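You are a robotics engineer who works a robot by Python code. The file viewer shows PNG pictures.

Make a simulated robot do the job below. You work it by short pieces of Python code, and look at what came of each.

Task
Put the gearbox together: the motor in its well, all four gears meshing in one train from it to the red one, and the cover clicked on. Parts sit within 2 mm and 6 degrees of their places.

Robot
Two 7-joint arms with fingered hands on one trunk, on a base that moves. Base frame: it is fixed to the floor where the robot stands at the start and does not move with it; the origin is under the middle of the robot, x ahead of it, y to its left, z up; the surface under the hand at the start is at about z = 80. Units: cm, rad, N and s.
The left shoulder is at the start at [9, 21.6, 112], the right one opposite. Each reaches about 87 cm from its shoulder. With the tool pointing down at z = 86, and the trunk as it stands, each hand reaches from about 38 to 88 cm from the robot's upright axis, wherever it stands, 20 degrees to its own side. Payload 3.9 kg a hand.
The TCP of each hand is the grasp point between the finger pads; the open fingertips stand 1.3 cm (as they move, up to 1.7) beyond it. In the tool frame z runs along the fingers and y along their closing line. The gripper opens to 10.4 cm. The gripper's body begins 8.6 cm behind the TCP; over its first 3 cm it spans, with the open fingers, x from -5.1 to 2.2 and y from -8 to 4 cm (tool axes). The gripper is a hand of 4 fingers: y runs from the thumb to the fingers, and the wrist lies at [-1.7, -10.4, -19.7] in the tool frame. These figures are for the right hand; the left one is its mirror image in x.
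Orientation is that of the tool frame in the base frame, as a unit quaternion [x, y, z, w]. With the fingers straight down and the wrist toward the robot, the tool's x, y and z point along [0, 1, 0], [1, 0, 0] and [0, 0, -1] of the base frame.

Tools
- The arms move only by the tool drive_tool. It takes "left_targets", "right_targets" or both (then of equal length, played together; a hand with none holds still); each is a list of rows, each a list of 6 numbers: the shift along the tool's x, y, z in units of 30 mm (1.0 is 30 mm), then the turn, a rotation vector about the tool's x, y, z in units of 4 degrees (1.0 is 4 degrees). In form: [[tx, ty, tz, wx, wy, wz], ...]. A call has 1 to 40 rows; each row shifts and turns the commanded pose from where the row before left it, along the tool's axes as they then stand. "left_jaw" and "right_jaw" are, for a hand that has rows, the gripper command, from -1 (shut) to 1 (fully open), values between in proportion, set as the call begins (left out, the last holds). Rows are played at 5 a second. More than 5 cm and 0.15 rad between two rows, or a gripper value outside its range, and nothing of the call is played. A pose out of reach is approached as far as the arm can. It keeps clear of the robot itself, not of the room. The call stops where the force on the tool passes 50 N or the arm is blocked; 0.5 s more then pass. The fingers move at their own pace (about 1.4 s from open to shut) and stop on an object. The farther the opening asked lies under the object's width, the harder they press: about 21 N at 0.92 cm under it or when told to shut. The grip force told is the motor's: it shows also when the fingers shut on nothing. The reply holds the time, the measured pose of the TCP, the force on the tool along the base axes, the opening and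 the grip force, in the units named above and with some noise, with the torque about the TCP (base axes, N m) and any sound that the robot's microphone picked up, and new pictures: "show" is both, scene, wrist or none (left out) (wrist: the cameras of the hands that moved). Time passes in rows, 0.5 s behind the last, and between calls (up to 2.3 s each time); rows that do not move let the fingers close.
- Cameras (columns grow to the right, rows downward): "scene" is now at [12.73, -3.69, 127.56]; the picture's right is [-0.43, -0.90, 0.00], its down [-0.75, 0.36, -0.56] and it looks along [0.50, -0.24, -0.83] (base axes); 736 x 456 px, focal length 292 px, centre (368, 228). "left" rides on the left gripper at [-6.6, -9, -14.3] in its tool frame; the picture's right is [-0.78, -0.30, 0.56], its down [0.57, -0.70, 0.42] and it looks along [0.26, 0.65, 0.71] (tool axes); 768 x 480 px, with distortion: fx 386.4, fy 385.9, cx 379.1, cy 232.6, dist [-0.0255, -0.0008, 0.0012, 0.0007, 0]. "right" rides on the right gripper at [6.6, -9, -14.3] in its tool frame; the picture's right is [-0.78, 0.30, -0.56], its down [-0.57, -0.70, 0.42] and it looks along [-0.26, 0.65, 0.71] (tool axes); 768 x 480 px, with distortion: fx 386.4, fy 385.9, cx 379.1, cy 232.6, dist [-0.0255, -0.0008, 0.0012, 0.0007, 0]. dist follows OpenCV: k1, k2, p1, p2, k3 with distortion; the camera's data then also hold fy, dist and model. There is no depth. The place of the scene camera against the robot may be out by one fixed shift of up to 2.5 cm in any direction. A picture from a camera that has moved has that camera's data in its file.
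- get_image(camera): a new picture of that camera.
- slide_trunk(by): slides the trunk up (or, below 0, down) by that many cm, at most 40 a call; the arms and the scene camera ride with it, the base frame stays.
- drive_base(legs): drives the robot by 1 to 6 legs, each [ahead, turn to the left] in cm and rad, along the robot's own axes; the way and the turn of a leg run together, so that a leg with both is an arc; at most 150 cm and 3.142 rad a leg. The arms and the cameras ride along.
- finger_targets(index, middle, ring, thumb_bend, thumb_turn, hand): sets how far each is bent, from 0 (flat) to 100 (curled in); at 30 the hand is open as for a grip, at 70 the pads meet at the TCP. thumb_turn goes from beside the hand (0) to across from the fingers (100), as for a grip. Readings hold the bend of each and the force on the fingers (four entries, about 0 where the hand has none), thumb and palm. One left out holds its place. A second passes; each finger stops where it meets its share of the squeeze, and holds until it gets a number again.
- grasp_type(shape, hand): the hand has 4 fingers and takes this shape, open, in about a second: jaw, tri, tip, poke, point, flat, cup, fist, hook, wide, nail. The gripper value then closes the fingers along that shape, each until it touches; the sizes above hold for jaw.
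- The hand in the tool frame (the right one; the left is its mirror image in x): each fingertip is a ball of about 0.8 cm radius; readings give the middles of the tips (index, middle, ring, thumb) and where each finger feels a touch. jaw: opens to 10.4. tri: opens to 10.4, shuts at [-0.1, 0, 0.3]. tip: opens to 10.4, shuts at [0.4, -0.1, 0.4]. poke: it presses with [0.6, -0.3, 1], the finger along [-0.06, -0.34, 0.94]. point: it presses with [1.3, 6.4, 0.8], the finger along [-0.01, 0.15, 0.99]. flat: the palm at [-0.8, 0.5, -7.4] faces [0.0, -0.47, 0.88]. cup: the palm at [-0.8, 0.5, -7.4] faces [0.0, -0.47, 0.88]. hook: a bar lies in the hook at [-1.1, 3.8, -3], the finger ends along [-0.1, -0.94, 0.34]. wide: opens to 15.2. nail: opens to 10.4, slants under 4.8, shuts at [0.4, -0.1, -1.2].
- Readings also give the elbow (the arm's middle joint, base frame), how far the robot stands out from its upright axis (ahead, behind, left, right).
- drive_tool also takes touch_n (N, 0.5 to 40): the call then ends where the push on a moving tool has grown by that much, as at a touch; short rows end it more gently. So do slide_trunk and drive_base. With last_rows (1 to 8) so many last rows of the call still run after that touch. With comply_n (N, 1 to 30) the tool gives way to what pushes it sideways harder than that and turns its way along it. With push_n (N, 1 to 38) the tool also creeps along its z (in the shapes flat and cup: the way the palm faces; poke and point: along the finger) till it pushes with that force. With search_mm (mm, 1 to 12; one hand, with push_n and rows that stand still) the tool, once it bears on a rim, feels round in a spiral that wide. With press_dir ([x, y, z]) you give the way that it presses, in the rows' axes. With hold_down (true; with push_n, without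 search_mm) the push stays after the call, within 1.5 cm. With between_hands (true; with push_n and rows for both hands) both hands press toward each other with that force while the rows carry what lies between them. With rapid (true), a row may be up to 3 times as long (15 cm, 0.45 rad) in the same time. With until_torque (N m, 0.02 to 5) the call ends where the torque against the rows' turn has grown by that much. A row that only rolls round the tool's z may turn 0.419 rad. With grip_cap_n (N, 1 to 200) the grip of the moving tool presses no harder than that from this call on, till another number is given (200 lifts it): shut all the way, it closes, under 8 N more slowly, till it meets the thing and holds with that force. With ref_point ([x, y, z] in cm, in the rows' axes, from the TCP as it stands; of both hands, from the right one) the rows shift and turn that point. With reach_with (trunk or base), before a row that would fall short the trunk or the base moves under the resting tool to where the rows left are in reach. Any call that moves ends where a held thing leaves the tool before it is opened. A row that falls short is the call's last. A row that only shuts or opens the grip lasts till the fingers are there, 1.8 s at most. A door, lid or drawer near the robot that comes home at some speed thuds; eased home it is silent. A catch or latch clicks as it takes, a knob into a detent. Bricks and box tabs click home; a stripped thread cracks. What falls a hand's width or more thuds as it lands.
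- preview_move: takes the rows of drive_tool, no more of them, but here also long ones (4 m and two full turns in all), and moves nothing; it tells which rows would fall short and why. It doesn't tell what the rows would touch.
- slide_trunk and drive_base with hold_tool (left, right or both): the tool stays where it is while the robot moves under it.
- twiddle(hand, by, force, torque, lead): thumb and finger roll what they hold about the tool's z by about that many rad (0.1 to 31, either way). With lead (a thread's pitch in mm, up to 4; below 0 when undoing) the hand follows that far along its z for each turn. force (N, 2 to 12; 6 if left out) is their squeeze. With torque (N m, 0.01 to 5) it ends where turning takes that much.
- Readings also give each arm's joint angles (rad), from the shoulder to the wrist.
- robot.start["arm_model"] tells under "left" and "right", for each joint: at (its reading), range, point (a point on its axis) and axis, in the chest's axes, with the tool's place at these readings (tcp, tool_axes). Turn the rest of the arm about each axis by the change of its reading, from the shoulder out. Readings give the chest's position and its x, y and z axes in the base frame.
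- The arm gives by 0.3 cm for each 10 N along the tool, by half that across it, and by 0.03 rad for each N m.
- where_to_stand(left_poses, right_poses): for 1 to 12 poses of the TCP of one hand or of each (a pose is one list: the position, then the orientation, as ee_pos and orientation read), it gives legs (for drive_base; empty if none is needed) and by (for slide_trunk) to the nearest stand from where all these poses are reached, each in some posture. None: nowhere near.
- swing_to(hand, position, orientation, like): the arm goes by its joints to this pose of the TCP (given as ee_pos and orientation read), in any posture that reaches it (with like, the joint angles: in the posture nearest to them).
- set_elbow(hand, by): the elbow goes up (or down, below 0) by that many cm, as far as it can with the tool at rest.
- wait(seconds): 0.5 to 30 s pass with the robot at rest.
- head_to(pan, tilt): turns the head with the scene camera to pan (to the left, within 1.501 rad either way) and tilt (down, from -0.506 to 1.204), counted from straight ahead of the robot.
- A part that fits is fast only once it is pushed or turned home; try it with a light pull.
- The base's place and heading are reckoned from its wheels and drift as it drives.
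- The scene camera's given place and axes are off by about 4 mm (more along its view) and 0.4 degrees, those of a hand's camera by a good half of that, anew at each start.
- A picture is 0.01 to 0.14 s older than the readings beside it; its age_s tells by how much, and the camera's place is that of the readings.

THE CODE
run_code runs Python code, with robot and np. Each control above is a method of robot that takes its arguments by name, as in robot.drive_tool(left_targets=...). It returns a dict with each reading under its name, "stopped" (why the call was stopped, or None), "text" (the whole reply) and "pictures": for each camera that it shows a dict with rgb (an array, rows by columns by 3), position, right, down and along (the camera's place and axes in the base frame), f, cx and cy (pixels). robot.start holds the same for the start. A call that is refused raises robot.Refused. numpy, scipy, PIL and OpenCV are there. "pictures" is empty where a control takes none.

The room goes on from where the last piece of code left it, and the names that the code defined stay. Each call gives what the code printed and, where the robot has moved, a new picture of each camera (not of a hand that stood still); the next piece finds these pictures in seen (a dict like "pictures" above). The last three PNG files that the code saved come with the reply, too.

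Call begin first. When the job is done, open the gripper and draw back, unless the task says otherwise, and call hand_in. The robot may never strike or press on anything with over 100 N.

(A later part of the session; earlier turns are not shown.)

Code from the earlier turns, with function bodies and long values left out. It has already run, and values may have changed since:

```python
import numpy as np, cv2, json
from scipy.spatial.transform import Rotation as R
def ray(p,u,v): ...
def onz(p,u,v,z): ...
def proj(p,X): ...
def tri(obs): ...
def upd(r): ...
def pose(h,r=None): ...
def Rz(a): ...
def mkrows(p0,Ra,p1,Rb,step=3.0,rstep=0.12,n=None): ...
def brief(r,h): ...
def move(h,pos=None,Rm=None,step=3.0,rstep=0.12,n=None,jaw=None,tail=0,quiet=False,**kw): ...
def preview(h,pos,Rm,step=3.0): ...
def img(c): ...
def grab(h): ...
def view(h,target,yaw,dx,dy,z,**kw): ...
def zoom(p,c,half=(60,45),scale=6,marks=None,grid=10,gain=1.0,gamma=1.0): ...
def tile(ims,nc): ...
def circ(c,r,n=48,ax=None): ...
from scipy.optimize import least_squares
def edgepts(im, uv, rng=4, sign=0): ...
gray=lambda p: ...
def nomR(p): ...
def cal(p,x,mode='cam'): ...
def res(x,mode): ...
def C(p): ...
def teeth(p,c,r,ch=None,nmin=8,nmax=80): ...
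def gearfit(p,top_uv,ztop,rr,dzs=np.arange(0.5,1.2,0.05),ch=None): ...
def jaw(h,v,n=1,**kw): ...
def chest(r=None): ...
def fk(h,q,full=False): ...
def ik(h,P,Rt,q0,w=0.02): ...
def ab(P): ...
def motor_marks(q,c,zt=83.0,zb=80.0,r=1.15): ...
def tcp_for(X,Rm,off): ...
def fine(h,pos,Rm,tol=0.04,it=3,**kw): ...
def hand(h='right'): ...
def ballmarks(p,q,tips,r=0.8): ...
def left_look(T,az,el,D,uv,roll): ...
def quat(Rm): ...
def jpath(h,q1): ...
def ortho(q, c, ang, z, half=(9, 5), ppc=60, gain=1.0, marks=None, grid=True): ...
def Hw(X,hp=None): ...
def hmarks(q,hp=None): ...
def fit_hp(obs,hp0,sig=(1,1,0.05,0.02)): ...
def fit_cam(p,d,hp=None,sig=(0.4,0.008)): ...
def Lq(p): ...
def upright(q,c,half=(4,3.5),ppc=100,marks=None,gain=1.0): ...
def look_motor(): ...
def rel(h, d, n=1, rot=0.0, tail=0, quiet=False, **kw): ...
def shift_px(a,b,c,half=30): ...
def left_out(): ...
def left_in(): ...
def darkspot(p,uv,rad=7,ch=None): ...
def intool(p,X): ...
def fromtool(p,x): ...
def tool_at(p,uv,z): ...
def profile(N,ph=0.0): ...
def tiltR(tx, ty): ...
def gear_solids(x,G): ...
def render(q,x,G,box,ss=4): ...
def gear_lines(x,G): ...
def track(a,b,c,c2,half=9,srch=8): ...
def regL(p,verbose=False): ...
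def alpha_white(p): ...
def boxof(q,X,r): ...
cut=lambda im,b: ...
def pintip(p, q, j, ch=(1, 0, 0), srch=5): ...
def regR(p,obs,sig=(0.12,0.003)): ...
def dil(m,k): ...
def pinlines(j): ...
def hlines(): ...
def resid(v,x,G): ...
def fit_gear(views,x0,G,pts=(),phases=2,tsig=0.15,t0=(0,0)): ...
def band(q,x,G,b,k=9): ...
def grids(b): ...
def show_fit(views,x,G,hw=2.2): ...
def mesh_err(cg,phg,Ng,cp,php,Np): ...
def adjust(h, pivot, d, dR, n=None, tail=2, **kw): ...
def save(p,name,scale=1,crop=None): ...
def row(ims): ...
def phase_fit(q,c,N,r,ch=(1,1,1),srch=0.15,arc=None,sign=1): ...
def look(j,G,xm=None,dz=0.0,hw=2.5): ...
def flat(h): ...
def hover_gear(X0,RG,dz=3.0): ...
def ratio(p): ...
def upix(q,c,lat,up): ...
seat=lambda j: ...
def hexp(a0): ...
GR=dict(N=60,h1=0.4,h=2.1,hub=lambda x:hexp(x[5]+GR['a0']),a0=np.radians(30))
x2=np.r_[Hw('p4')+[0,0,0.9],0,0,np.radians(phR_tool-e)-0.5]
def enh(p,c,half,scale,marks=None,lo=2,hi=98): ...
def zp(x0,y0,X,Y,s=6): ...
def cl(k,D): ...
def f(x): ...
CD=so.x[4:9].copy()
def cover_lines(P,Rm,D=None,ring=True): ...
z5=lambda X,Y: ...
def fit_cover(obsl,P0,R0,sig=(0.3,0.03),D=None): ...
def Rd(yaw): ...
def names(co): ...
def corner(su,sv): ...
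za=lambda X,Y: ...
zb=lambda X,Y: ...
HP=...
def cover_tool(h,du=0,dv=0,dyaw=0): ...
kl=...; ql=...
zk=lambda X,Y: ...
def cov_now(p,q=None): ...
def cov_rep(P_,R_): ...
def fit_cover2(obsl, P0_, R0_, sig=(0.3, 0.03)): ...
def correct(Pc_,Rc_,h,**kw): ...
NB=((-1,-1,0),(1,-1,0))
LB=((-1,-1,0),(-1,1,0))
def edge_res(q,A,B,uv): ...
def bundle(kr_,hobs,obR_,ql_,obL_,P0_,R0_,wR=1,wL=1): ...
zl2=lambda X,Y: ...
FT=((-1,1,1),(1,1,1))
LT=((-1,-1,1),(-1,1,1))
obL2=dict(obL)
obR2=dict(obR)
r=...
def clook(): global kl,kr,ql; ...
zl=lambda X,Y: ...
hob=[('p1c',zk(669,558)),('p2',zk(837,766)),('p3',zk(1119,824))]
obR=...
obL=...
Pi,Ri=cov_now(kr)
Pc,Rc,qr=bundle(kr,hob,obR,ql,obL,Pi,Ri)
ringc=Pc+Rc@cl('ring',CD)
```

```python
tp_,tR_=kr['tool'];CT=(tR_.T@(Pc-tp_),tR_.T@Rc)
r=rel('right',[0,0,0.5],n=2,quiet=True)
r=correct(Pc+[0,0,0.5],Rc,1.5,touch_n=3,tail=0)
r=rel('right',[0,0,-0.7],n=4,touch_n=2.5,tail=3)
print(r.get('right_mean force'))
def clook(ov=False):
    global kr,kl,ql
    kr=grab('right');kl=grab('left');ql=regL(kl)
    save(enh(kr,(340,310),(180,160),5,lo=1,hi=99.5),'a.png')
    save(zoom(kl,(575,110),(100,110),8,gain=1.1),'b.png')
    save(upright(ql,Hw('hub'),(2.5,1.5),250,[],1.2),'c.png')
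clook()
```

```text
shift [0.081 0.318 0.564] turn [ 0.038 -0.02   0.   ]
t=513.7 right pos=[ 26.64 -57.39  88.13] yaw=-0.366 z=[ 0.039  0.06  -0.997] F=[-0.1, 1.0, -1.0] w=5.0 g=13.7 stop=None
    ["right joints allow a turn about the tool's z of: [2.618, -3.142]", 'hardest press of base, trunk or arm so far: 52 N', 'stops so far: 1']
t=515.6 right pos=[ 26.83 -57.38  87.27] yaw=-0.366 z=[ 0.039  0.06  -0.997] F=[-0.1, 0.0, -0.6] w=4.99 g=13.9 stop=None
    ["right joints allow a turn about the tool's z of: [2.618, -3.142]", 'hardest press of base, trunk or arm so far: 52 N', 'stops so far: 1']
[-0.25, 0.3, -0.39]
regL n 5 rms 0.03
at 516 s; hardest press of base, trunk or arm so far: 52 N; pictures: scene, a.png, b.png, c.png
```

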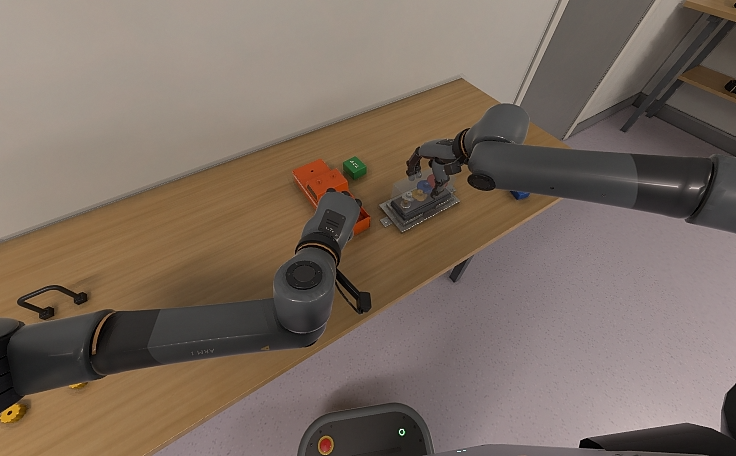

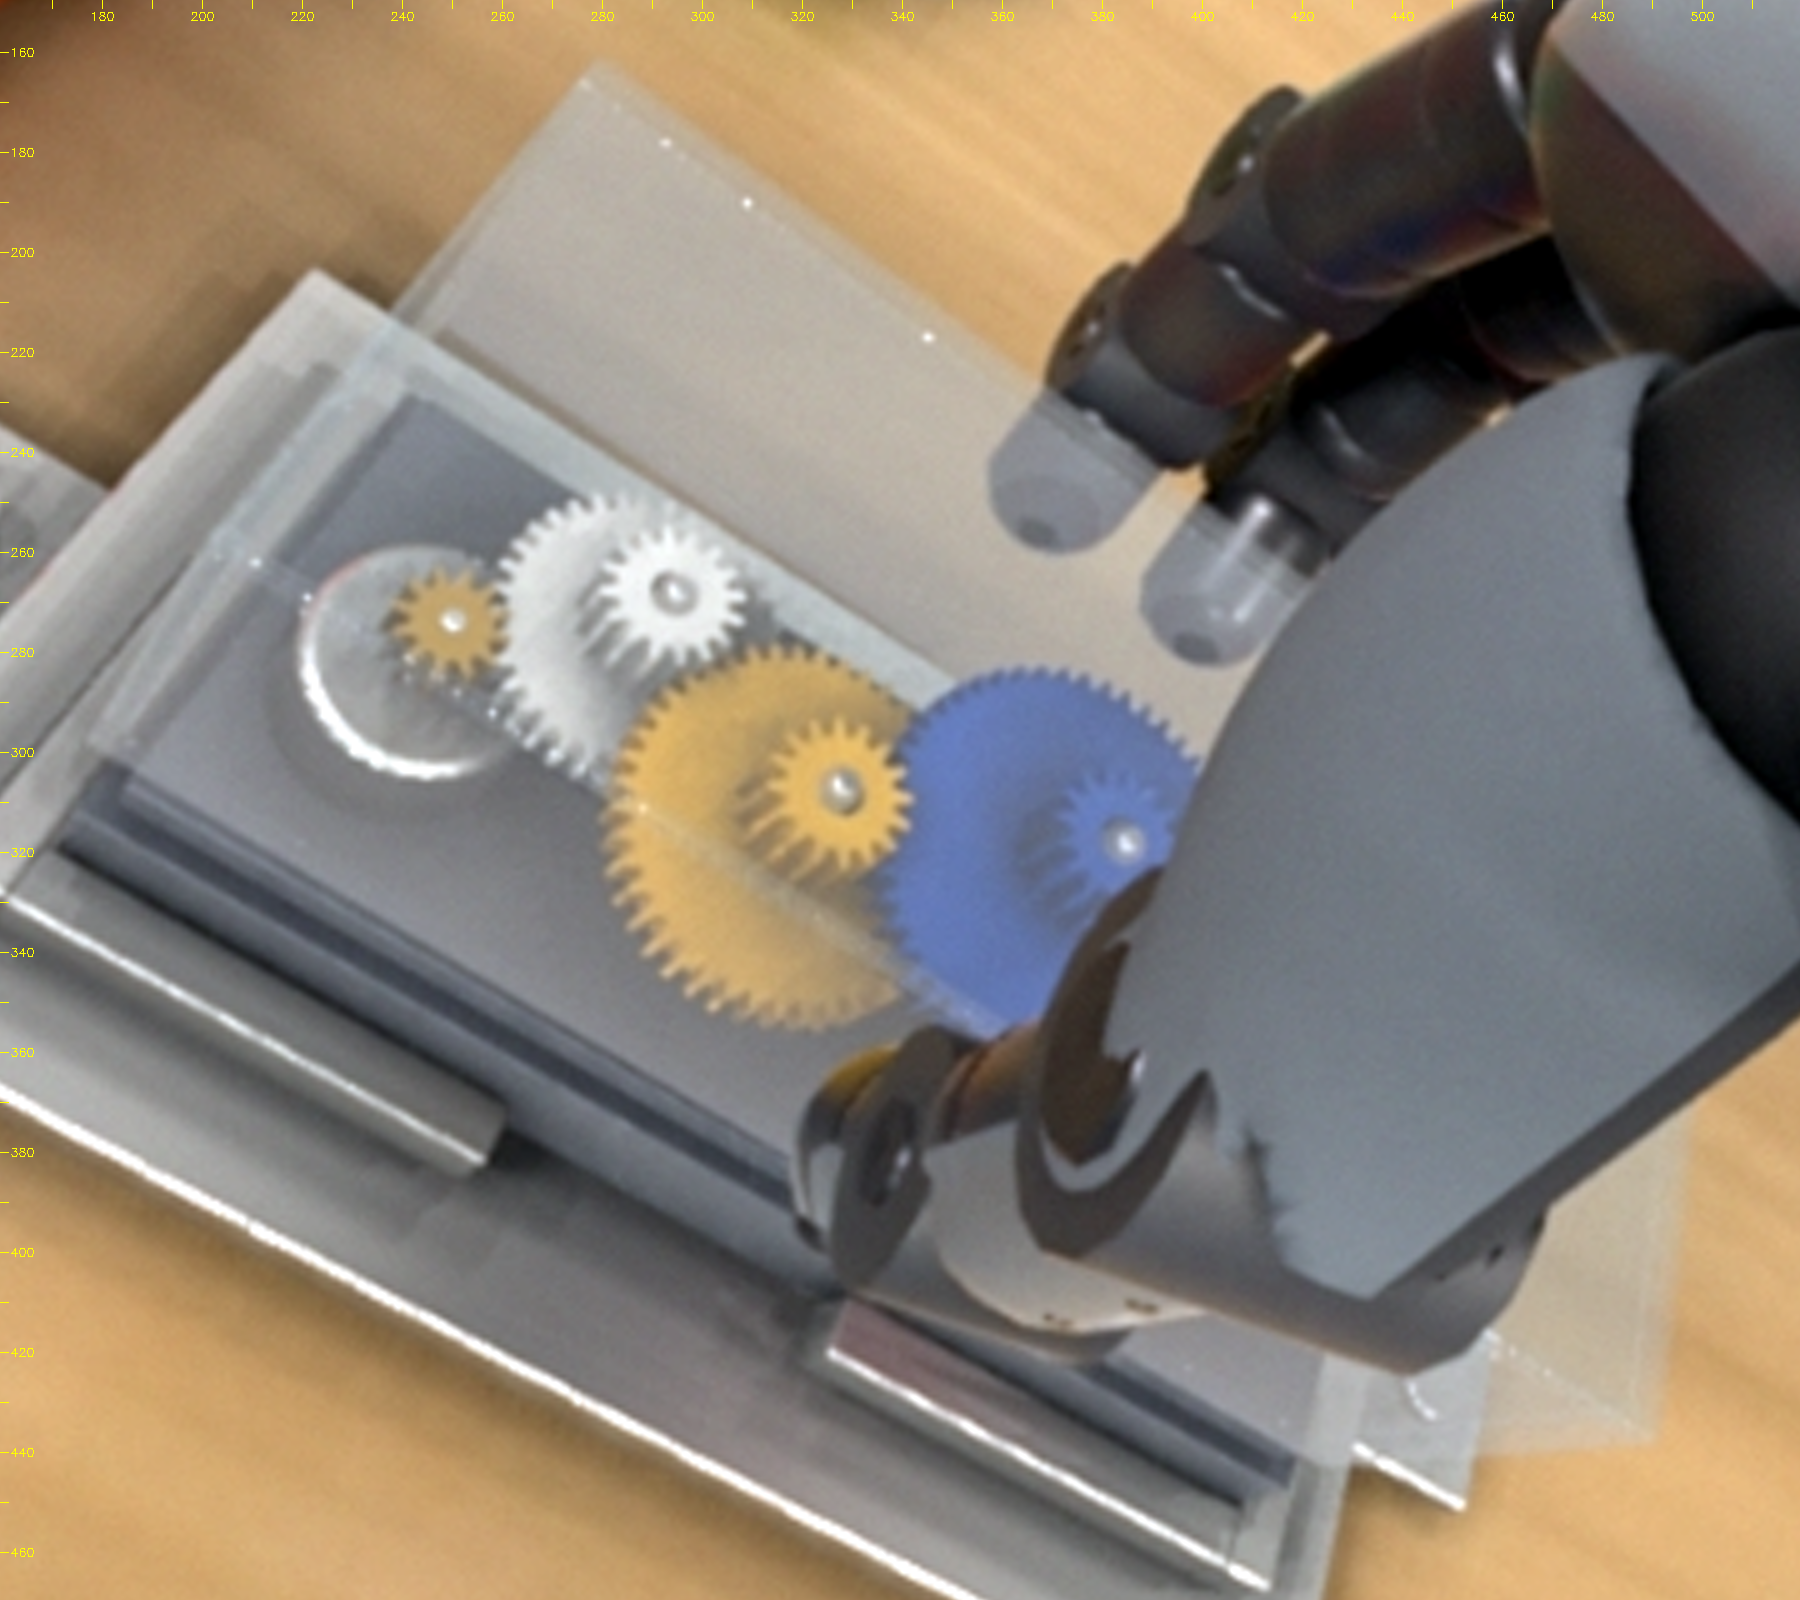

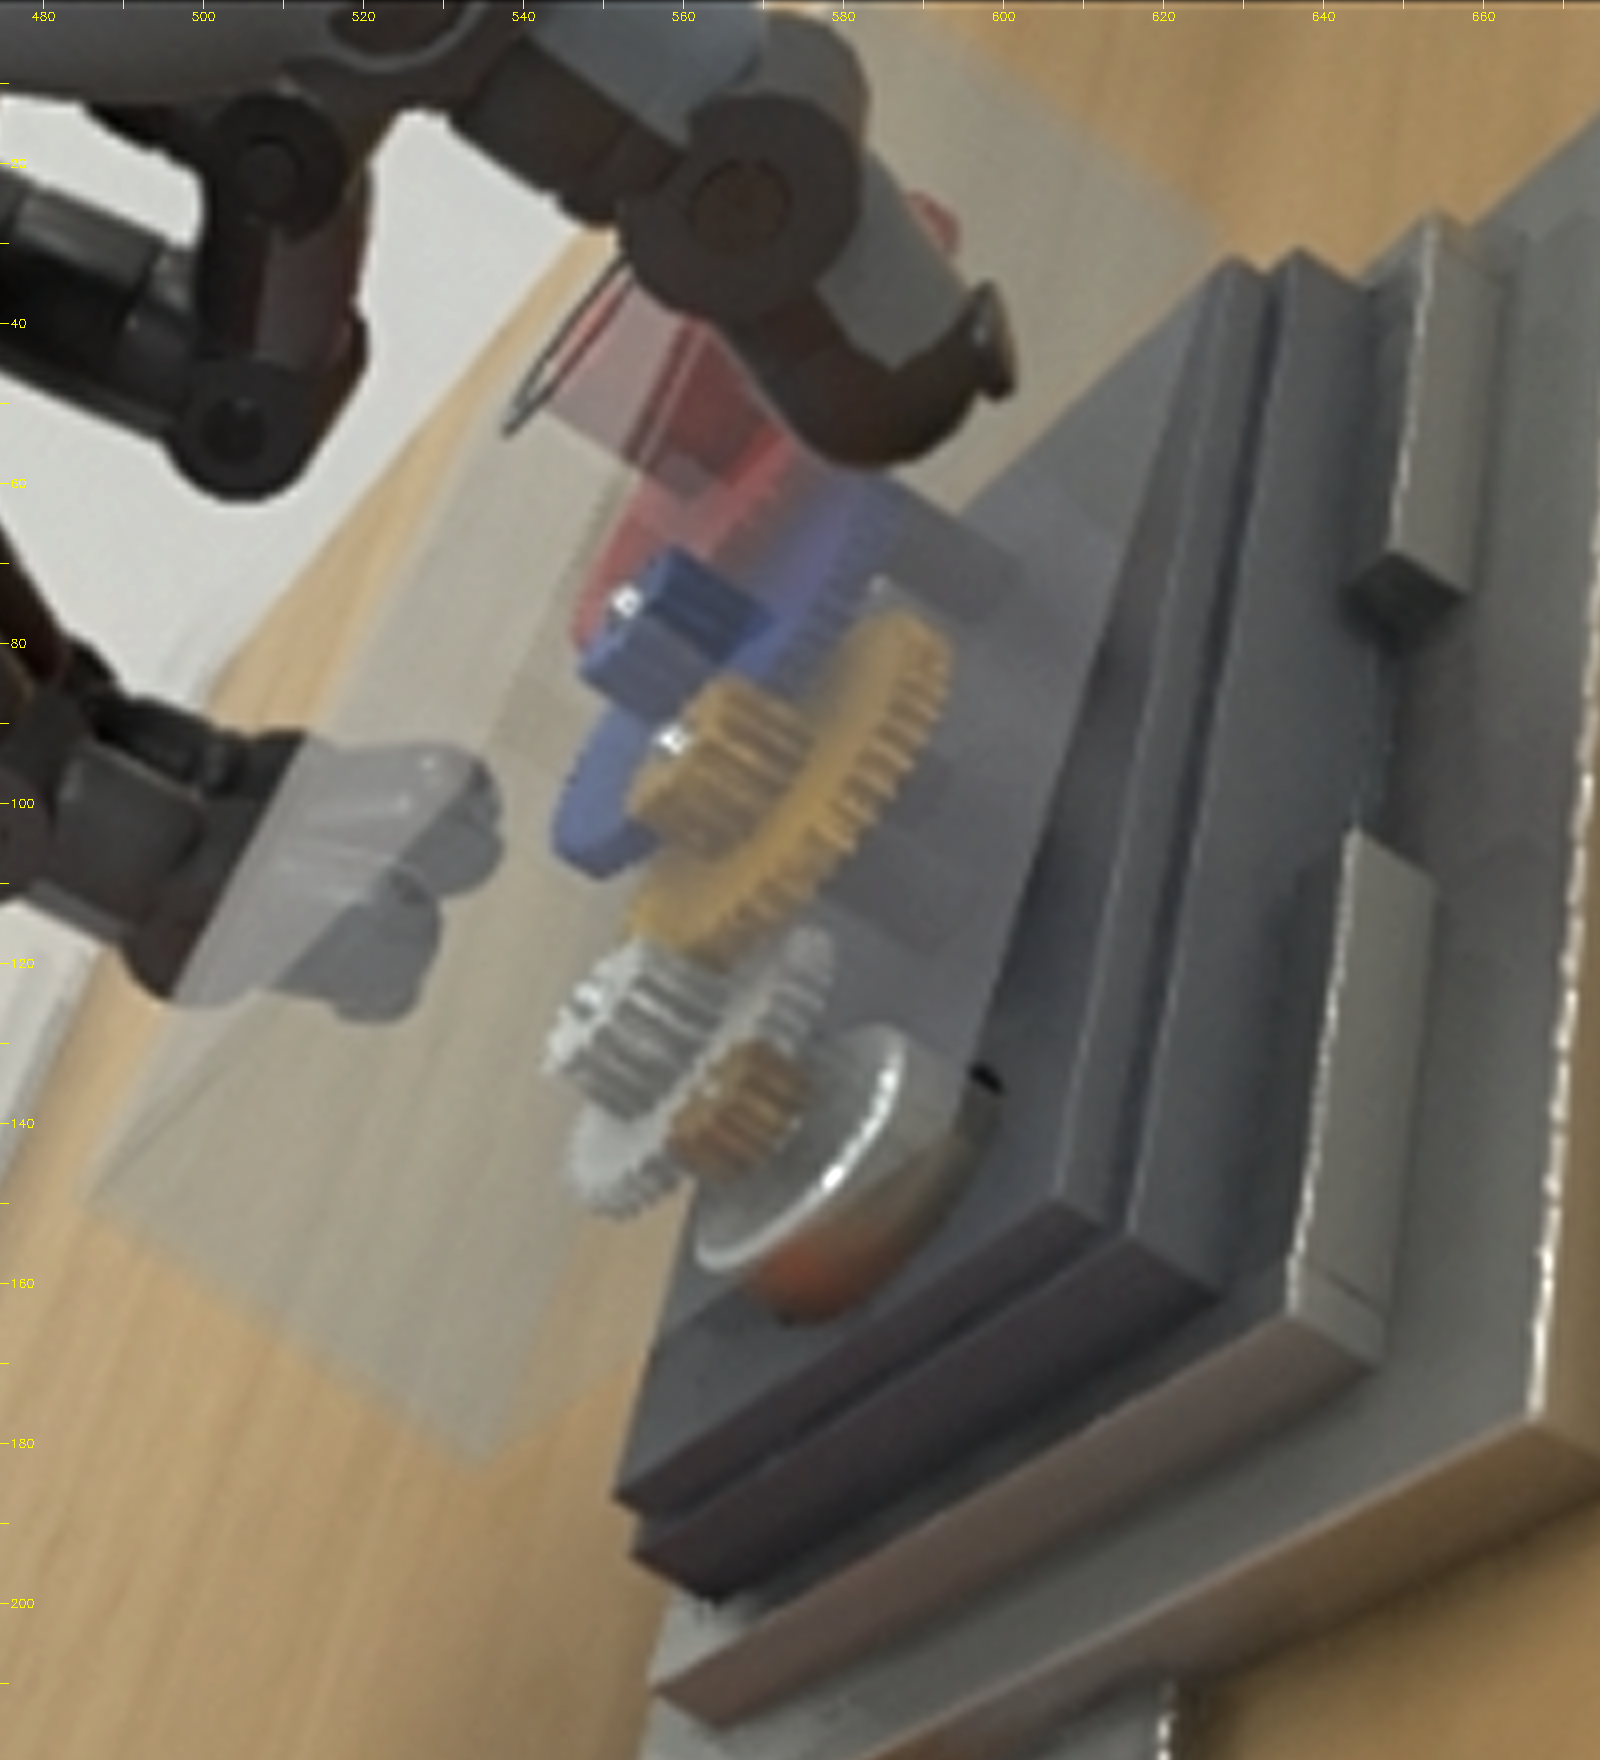

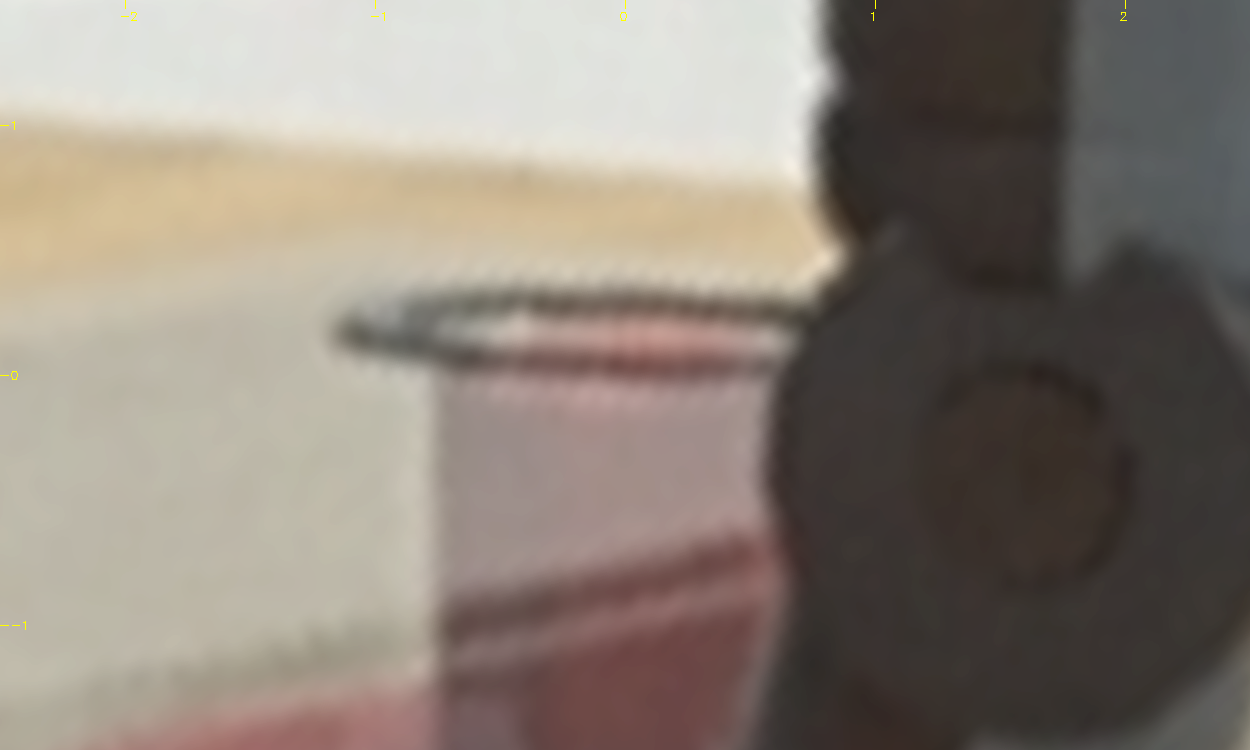

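```python
hob=[('p1c',zk(675,593)),('p2',zk(843,790)),('p3',zk(1126,843)),('cD',zk(122,802))]
obR={(-1,1,1):zk(600,57),(-1,-1,0):zk(90,742),(1,-1,0):zk(1330,1467),(1,-1,1):zk(1653,1442),NB+(0,):zk(790,1155),FT+(0,):zk(1045,392)}
obL={(-1,1,1):zl(78,1208),(-1,1,0):zl(480,1478),(1,-1,0):zl(1222,240),NB+(0,):zl(1100,650),NB+(1,):zl(1000,975),LB+(0,):zl(700,1315),FT+(0,):zl(305,732),FT+(1,):zl(172,1002)}
CD[2]=4.62
Pi,Ri=cov_now(kr);cov_rep(Pi,Ri)
Pc,Rc,qr=bundle(kr,hob,obR,ql,obL,Pi,Ri)
def rep2():
    ringc=Pc+Rc@cl('ring',CD);print('ring local',Rz(HP[3]).T@(ringc-HP[:3]))
    for k in ((-1,-1,0),(-1,1,0),(1,-1,0),(1,1,0)): print(k,(Rz(HP[3]).T@(Pc+Rc@cl(k,CD)-HP[:3])).round(2))
    return ringc
ringc=rep2()
save(row([upright(ql,Hw('hub'),(2.5,2),190,[],1.2),upright(ql,Hw('hub'),(2.5,2),190,cover_lines(Pc,Rc)+gear_lines(np.r_[seat(4),x2[3:]],GR),1.2)]),'a.png')
```

```text
cover in housing frame [-0.059  0.04   0.611] rot(u,v,z) [ 0.004  0.002 -0.002]
resid [ 0.4  0.7 -0.1  0.3 -0.   0.6 -0.4 -1.3 -0.5  0.4  0.3  0.  -1.  -0.2  0.9 -0.  -0.   0.6 -0.2 -0.6 -1.1  0.1 -0.1 -0.8  0.1 -0.3  0.5 -0.9 -0.6] cam [ 0.113  0.037 -0.076 -0.001  0.002  0.009] dD [-0.005 -0.004 -0.063]
cover in housing frame [-0.201  0.128  0.717] rot(u,v,z) [0.016 0.06  0.003]
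ring local [4.162 0.089 5.083]
(-1, -1, 0) [-7.23 -2.74  1.09]
(-1, 1, 0) [-7.24  2.95  1.18]
(1, -1, 0) [ 6.84 -2.7   0.25]
(1, 1, 0) [6.83 3.   0.34]
at 516 s; hardest press of base, trunk or arm so far: 52 N; pictures: a.png
```

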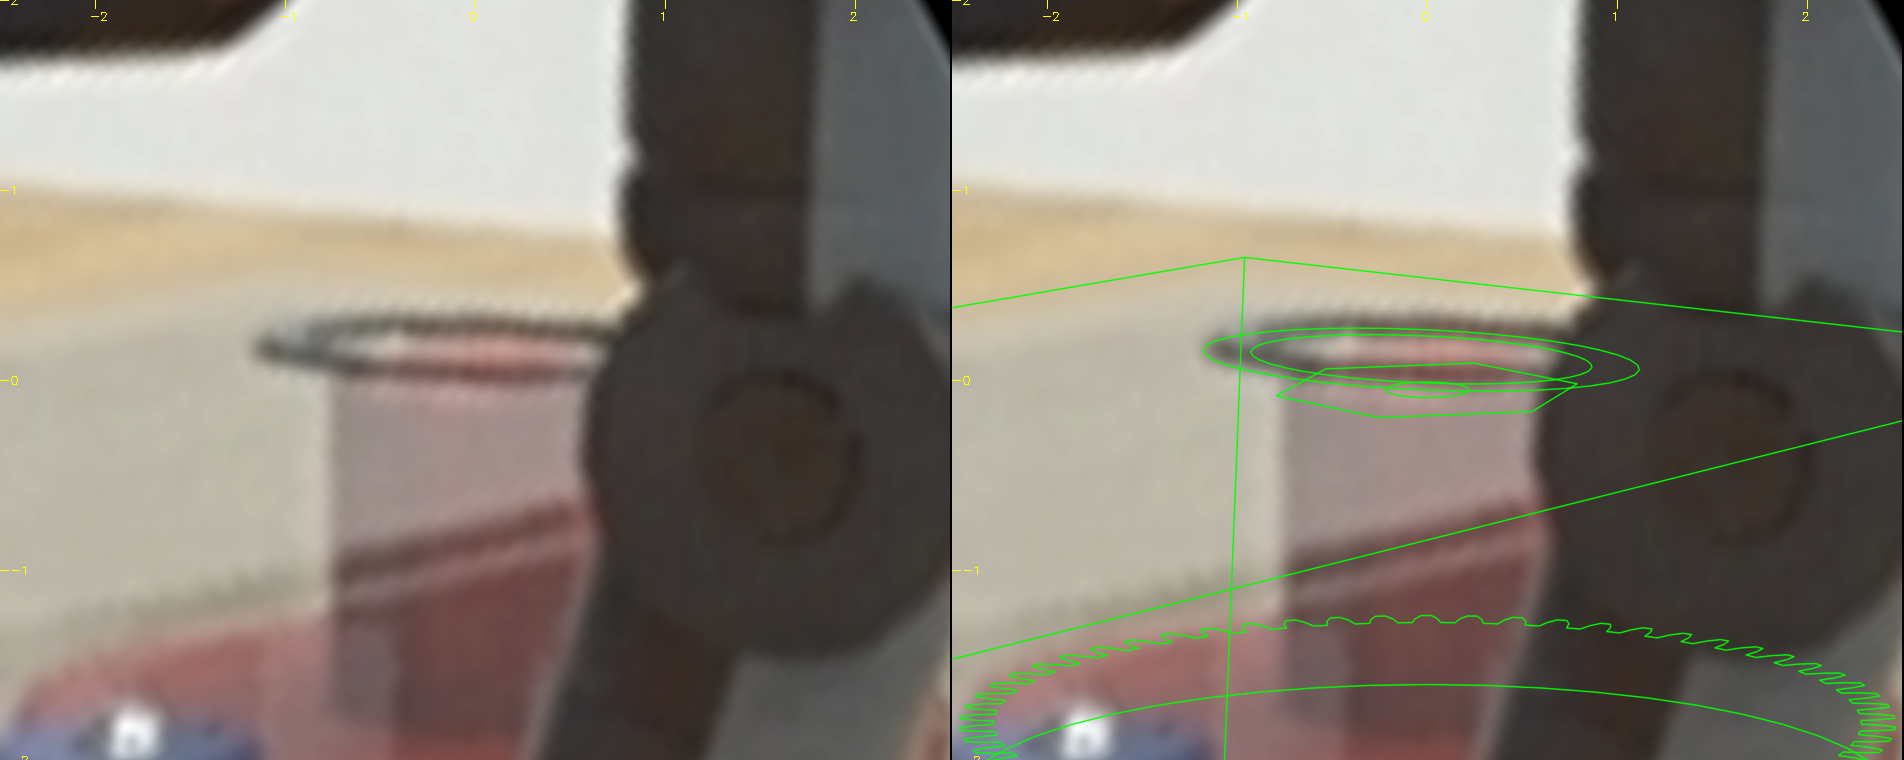

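```python
tp_,tR_=kr['tool'];CT=(tR_.T@(Pc-tp_),tR_.T@Rc)
dR=Rz(HP[3])@Rc.T;d=Hw([4.11,0.03,4.86])-ringc
print(d,R.from_matrix(dR).as_rotvec())
r=adjust('right',ringc,d,dR,n=6,tail=3,touch_n=3)
print(r.get('right_mean force'))
clook()
```

```text
[-0.035  0.07  -0.223] [-0.05   0.037 -0.003]
t=517.9 right pos=[ 26.73 -57.34  86.89] yaw=-0.367 z=[ 0.003  0.014 -1.   ] F=[-0.6, 0.2, 0.4] w=5.0 g=14.0 stop=None
    ["right joints allow a turn about the tool's z of: [2.443, -3.316]", 'hardest press of base, trunk or arm so far: 52 N', 'stops so far: 1']
[0.14, 0.18, -0.61]
regL n 5 rms 0.07
at 518 s; hardest press of base, trunk or arm so far: 52 N; pictures: scene, right, a.png, b.png, c.png
```

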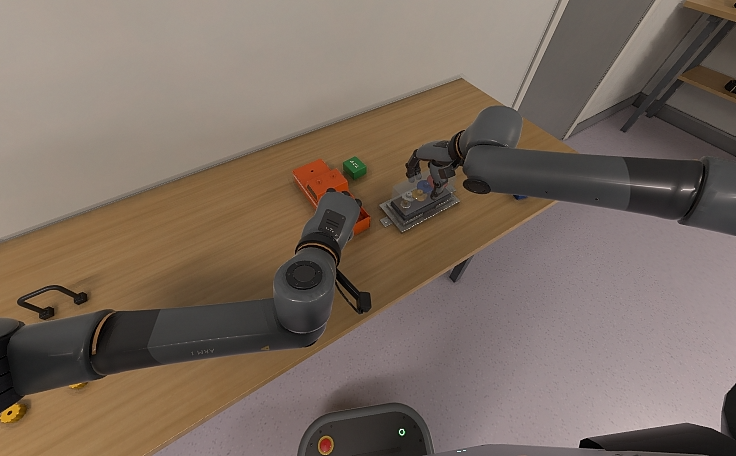

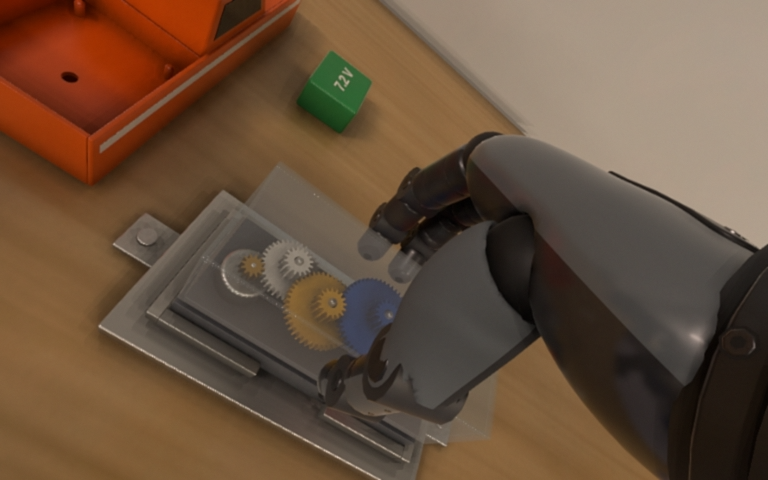

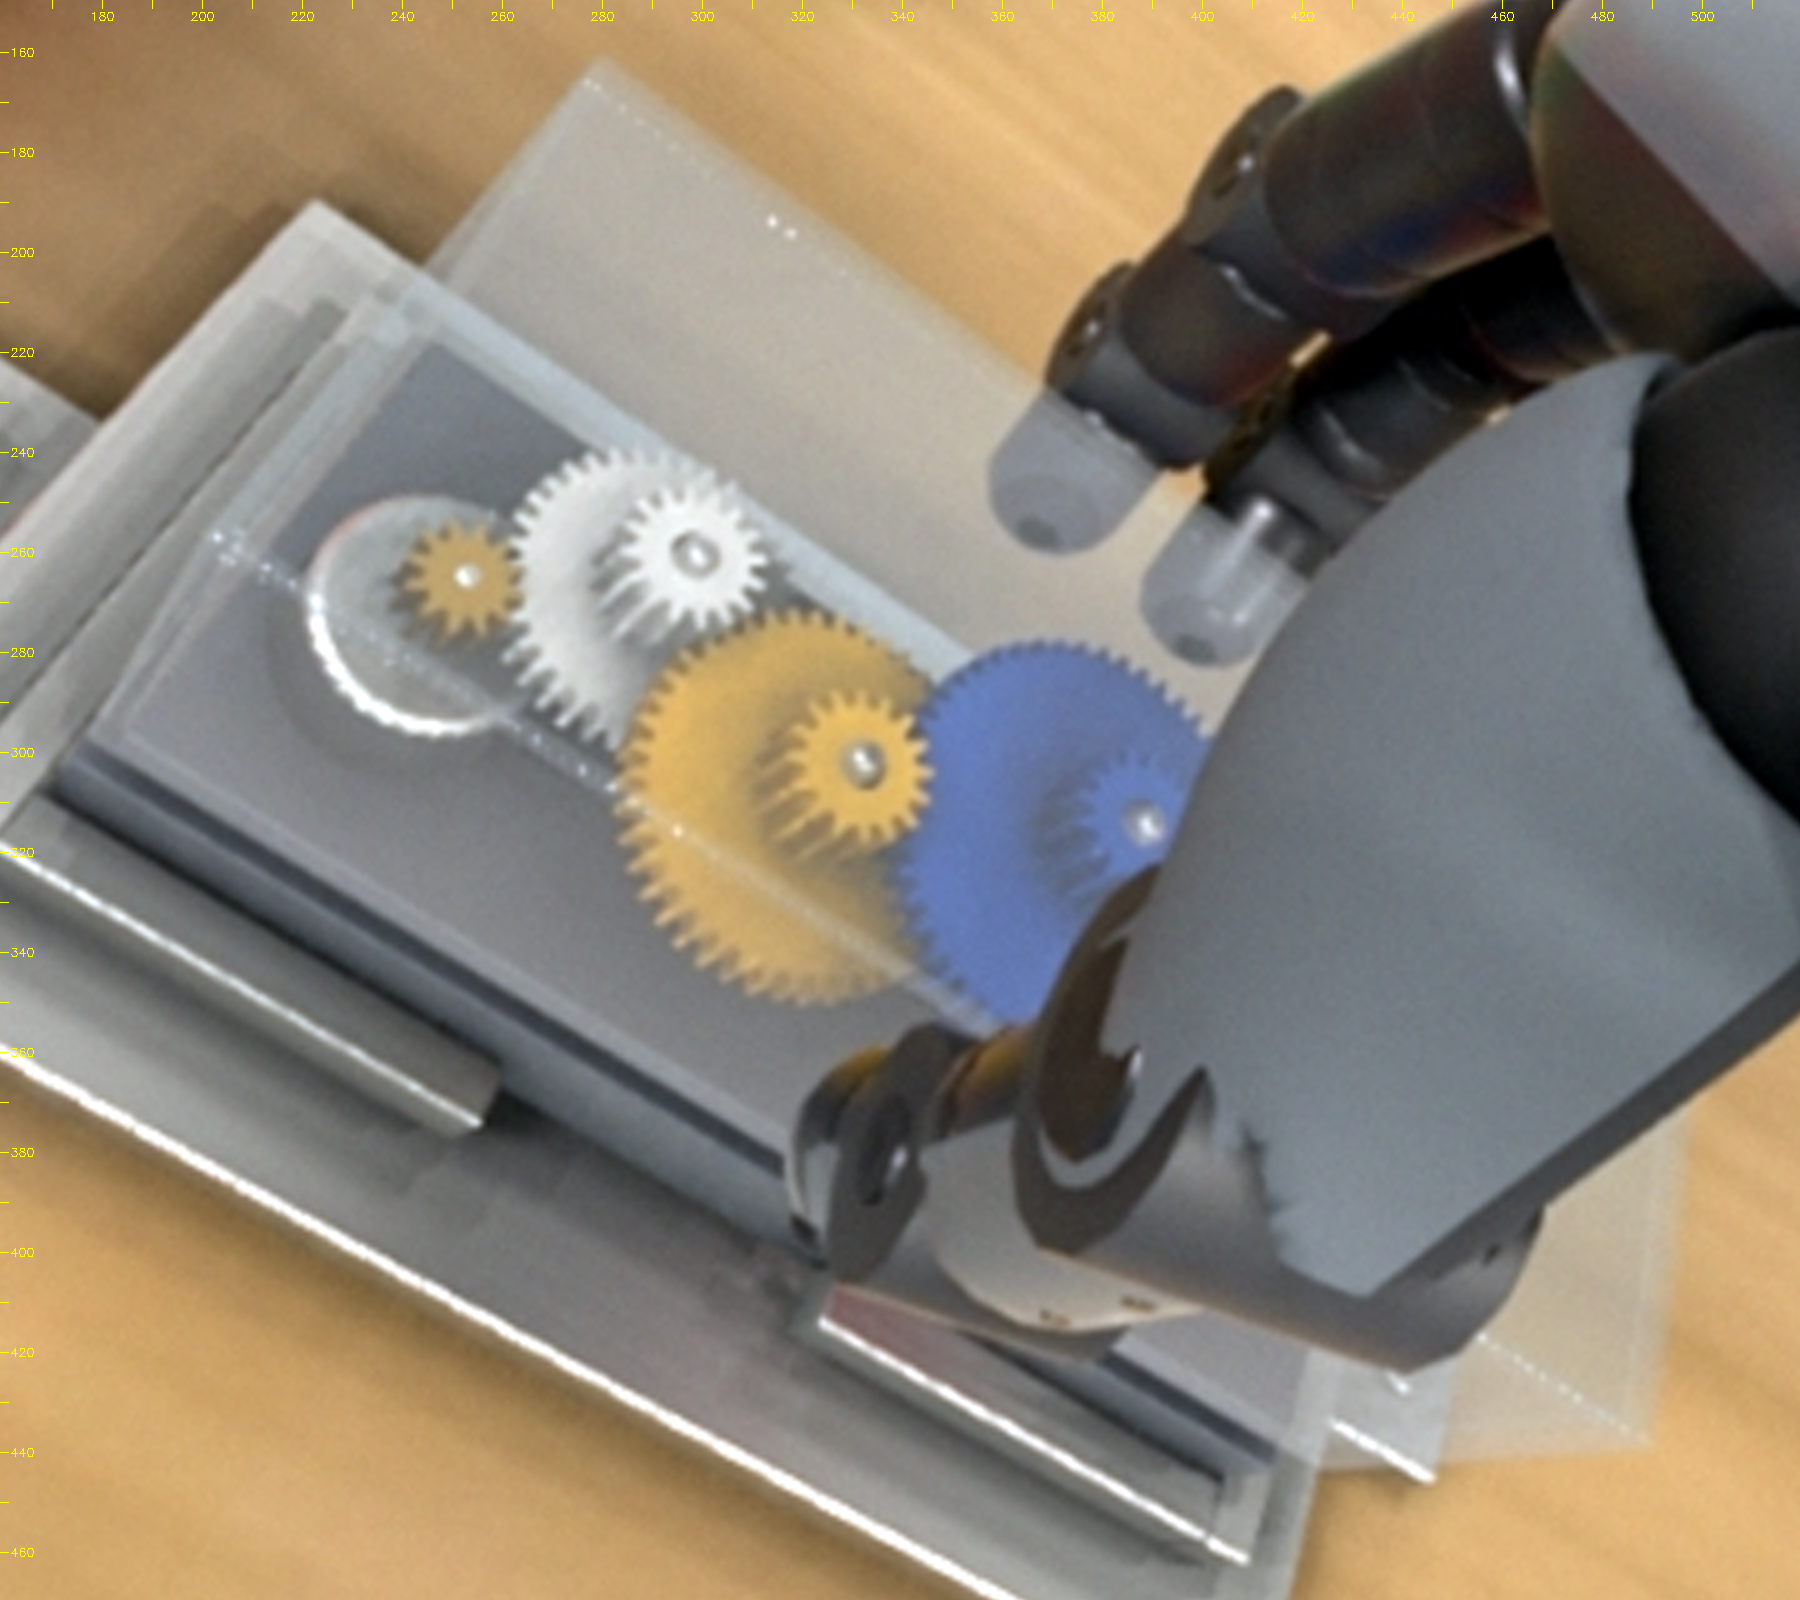

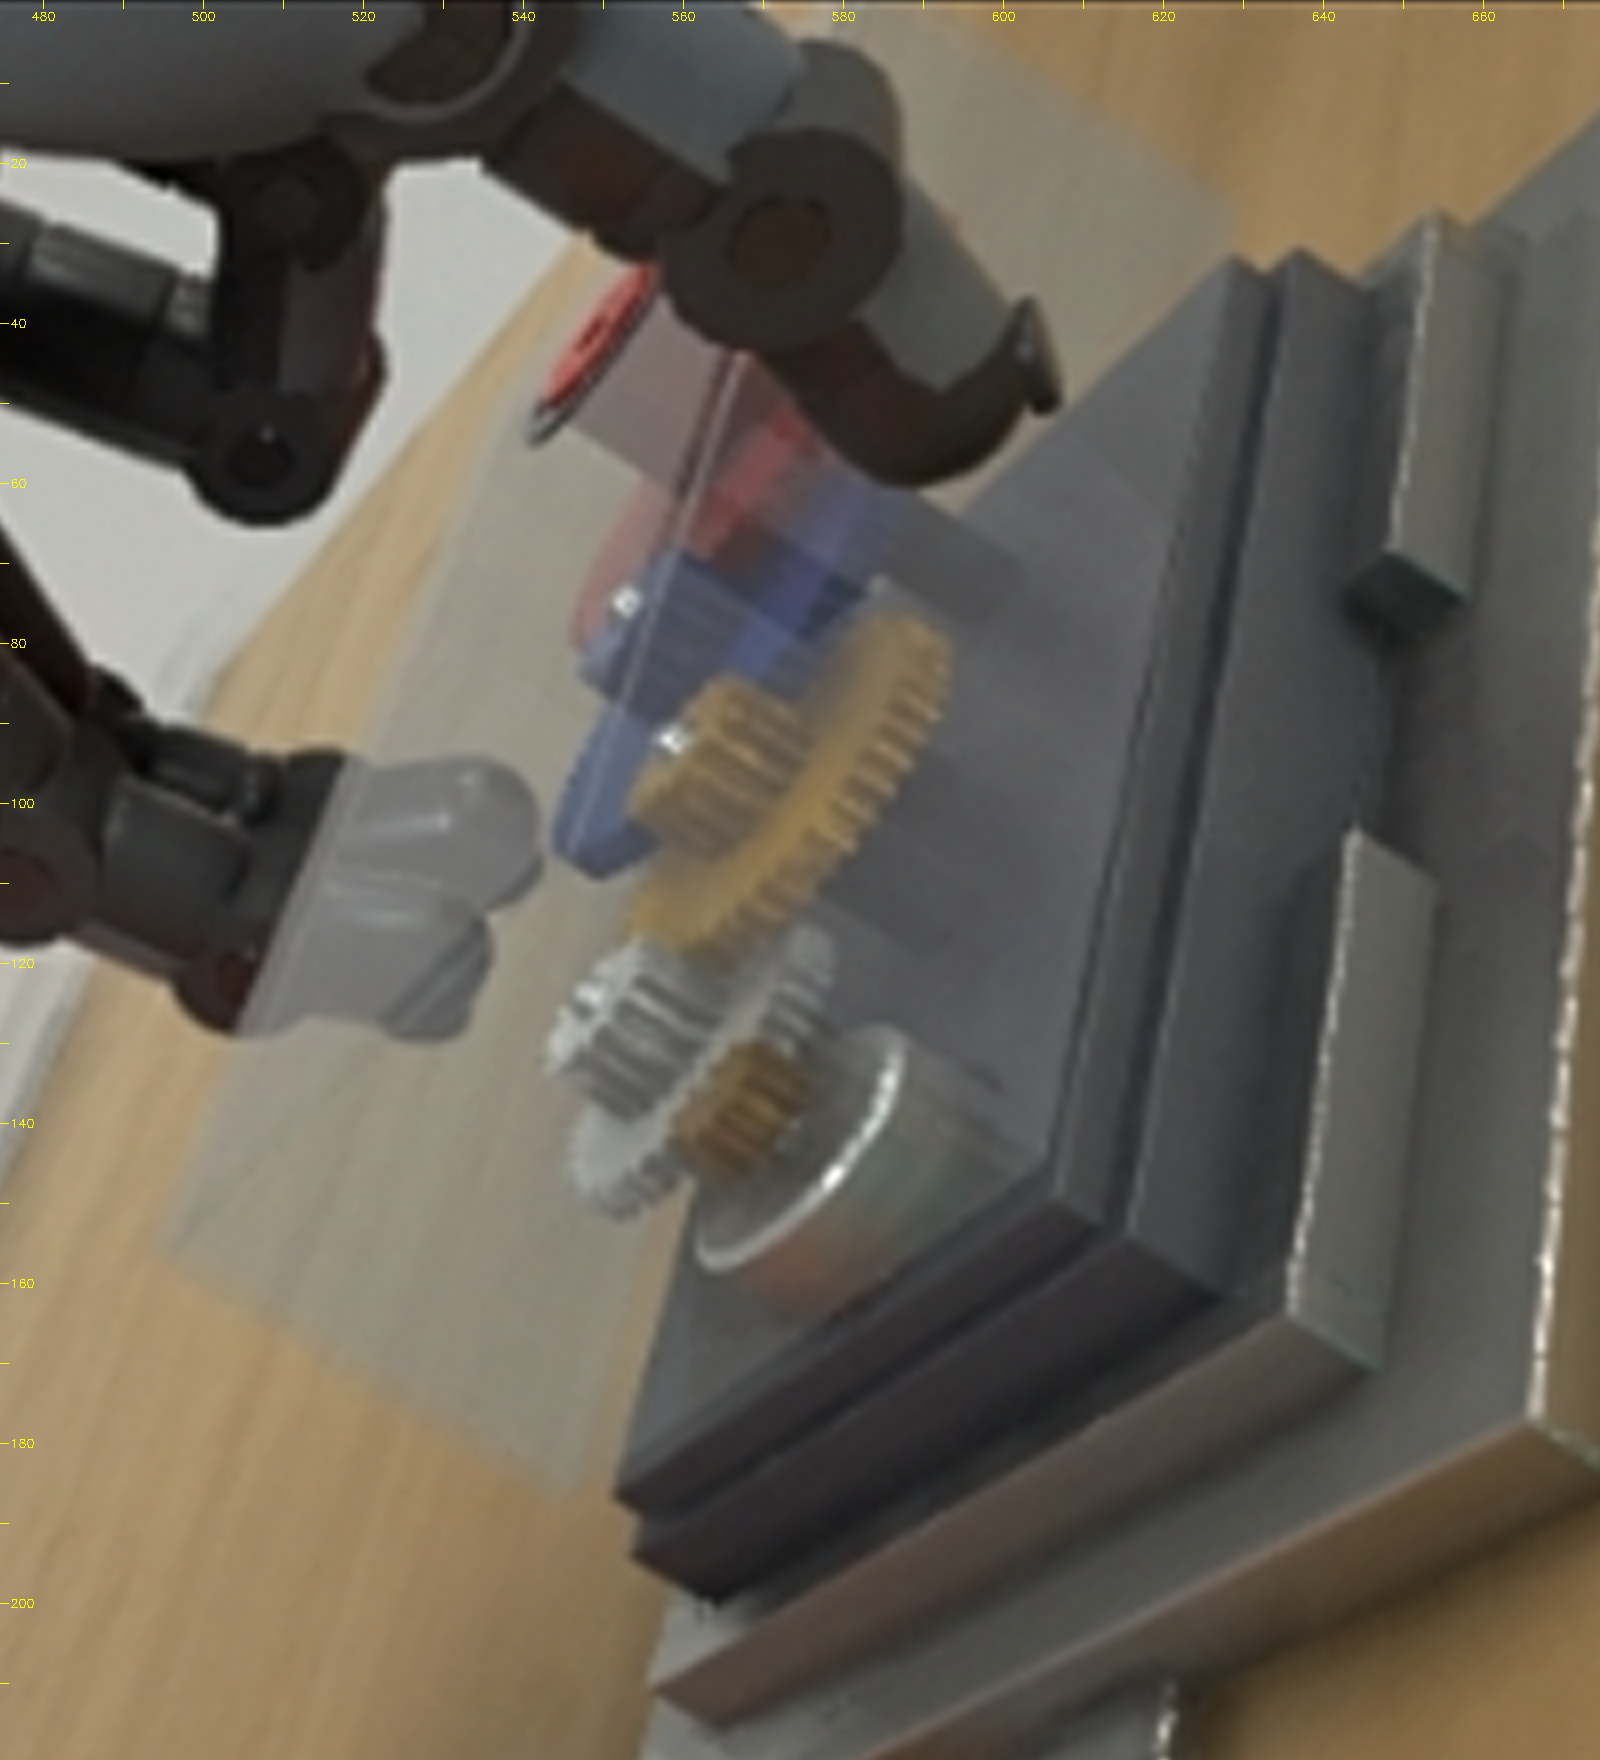

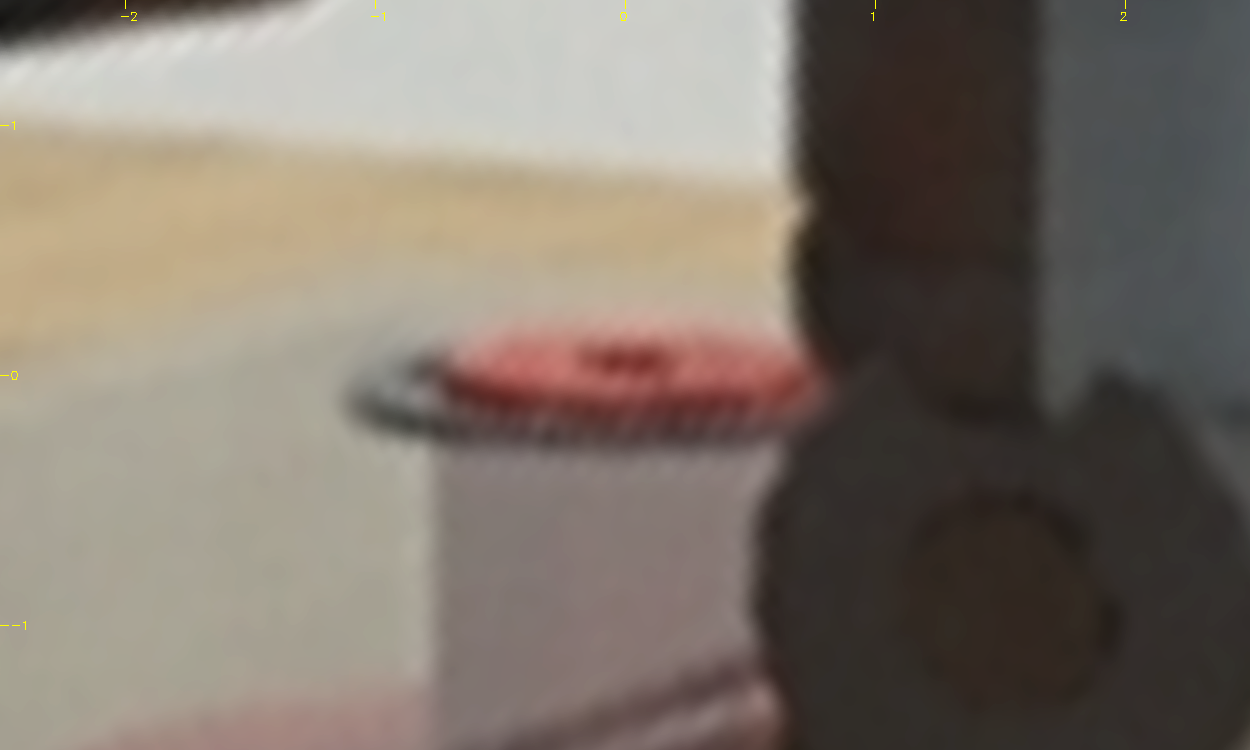

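```python
hob=[('p1c',zk(696,554)),('p2',zk(863,765)),('p3',zk(1146,823)),('cD',zk(127,735))]
obR={(-1,1,1):zk(603,53),(-1,-1,0):zk(88,738),(1,-1,1):zk(1652,1445),NB+(0,):zk(785,1152),NB+(1,):zk(1270,1445),FT+(0,):zk(1045,390)}
obL={(-1,1,1):zl(155,1255),(-1,1,0):zl(575,1503),(-1,-1,0):zl(1045,1165),(1,-1,0):zl(1238,210),FT+(0,):zl(352,757),FT+(1,):zl(237,1030)}
CD[2]=4.6
Pi,Ri=cov_now(kr);cov_rep(Pi,Ri)
Pc,Rc,qr=bundle(kr,hob,obR,ql,obL,Pi,Ri)
ringc=rep2()
```

```text
cover in housing frame [-0.019 -0.032  0.336] rot(u,v,z) [-0.     0.003  0.002]
resid [ 1.   0.2  0.3 -0.7 -0.3  0.7 -0.8 -0.1  0.1  0.5 -0.  -0.3  0.1 -0.4 -0.8  0.2  0.3 -0.2 -0.3 -1.   0.3  0.4  0.1  0.2 -0.4  0.2 -0.6] cam [ 0.158  0.01  -0.069 -0.002 -0.001  0.   ] dD [ 0.001 -0.012  0.009]
cover in housing frame [-0.025 -0.064  0.274] rot(u,v,z) [-0.015  0.009  0.003]
ring local [4.107 0.041 4.837]
(-1, -1, 0) [-7.06 -2.94  0.38]
(-1, 1, 0) [-7.08  2.76  0.29]
(1, -1, 0) [ 7.03 -2.89  0.26]
(1, 1, 0) [7.01 2.81 0.17]
at 518 s; hardest press of base, trunk or arm so far: 52 N; pictures: none, as the robot has not moved
```

```python
tp_,tR_=kr['tool'];CT=(tR_.T@(Pc-tp_),tR_.T@Rc)
dR=R.from_rotvec(0.8*R.from_matrix(Rz(HP[3])@Rc.T).as_rotvec()).as_matrix();d=Hw([0,0,0.12])-Pc
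print(d,R.from_matrix(dR).as_rotvec())
r=adjust('right',Pc,d,dR,n=3,tail=0,touch_n=4)
if not r['stopped']:
    r=rel('right',[0,0,-0.7],n=7,touch_n=4,tail=3)
print(r.get('right_mean force'),r.get('sound'))
clook()
```

```text
[ 0.05  -0.048 -0.154] [-0.011 -0.009 -0.003]
t=519.0 right pos=[ 26.88 -57.47  86.66] yaw=-0.367 z=[ 0.012  0.001 -1.   ] F=[0.4, -0.6, -1.2] w=5.0 g=14.3 stop=None
    ["right joints allow a turn about the tool's z of: [2.443, -3.316]", 'hardest press of base, trunk or arm so far: 52 N', 'stops so far: 1']
t=521.5 right pos=[ 26.79 -57.22  86.17] yaw=-0.367 z=[ 0.012  0.001 -1.   ] F=[-0.4, -0.7, 1.2] w=5.02 g=14.0 stop=None
    ["right joints allow a turn about the tool's z of: [2.443, -3.316]", 'hardest press of base, trunk or arm so far: 52 N', 'stops so far: 1']
[0.13, 0.43, 1.34] None
regL n 4 rms 0.17
at 521 s; hardest press of base, trunk or arm so far: 52 N; pictures: scene, right, a.png, b.png, c.png
```

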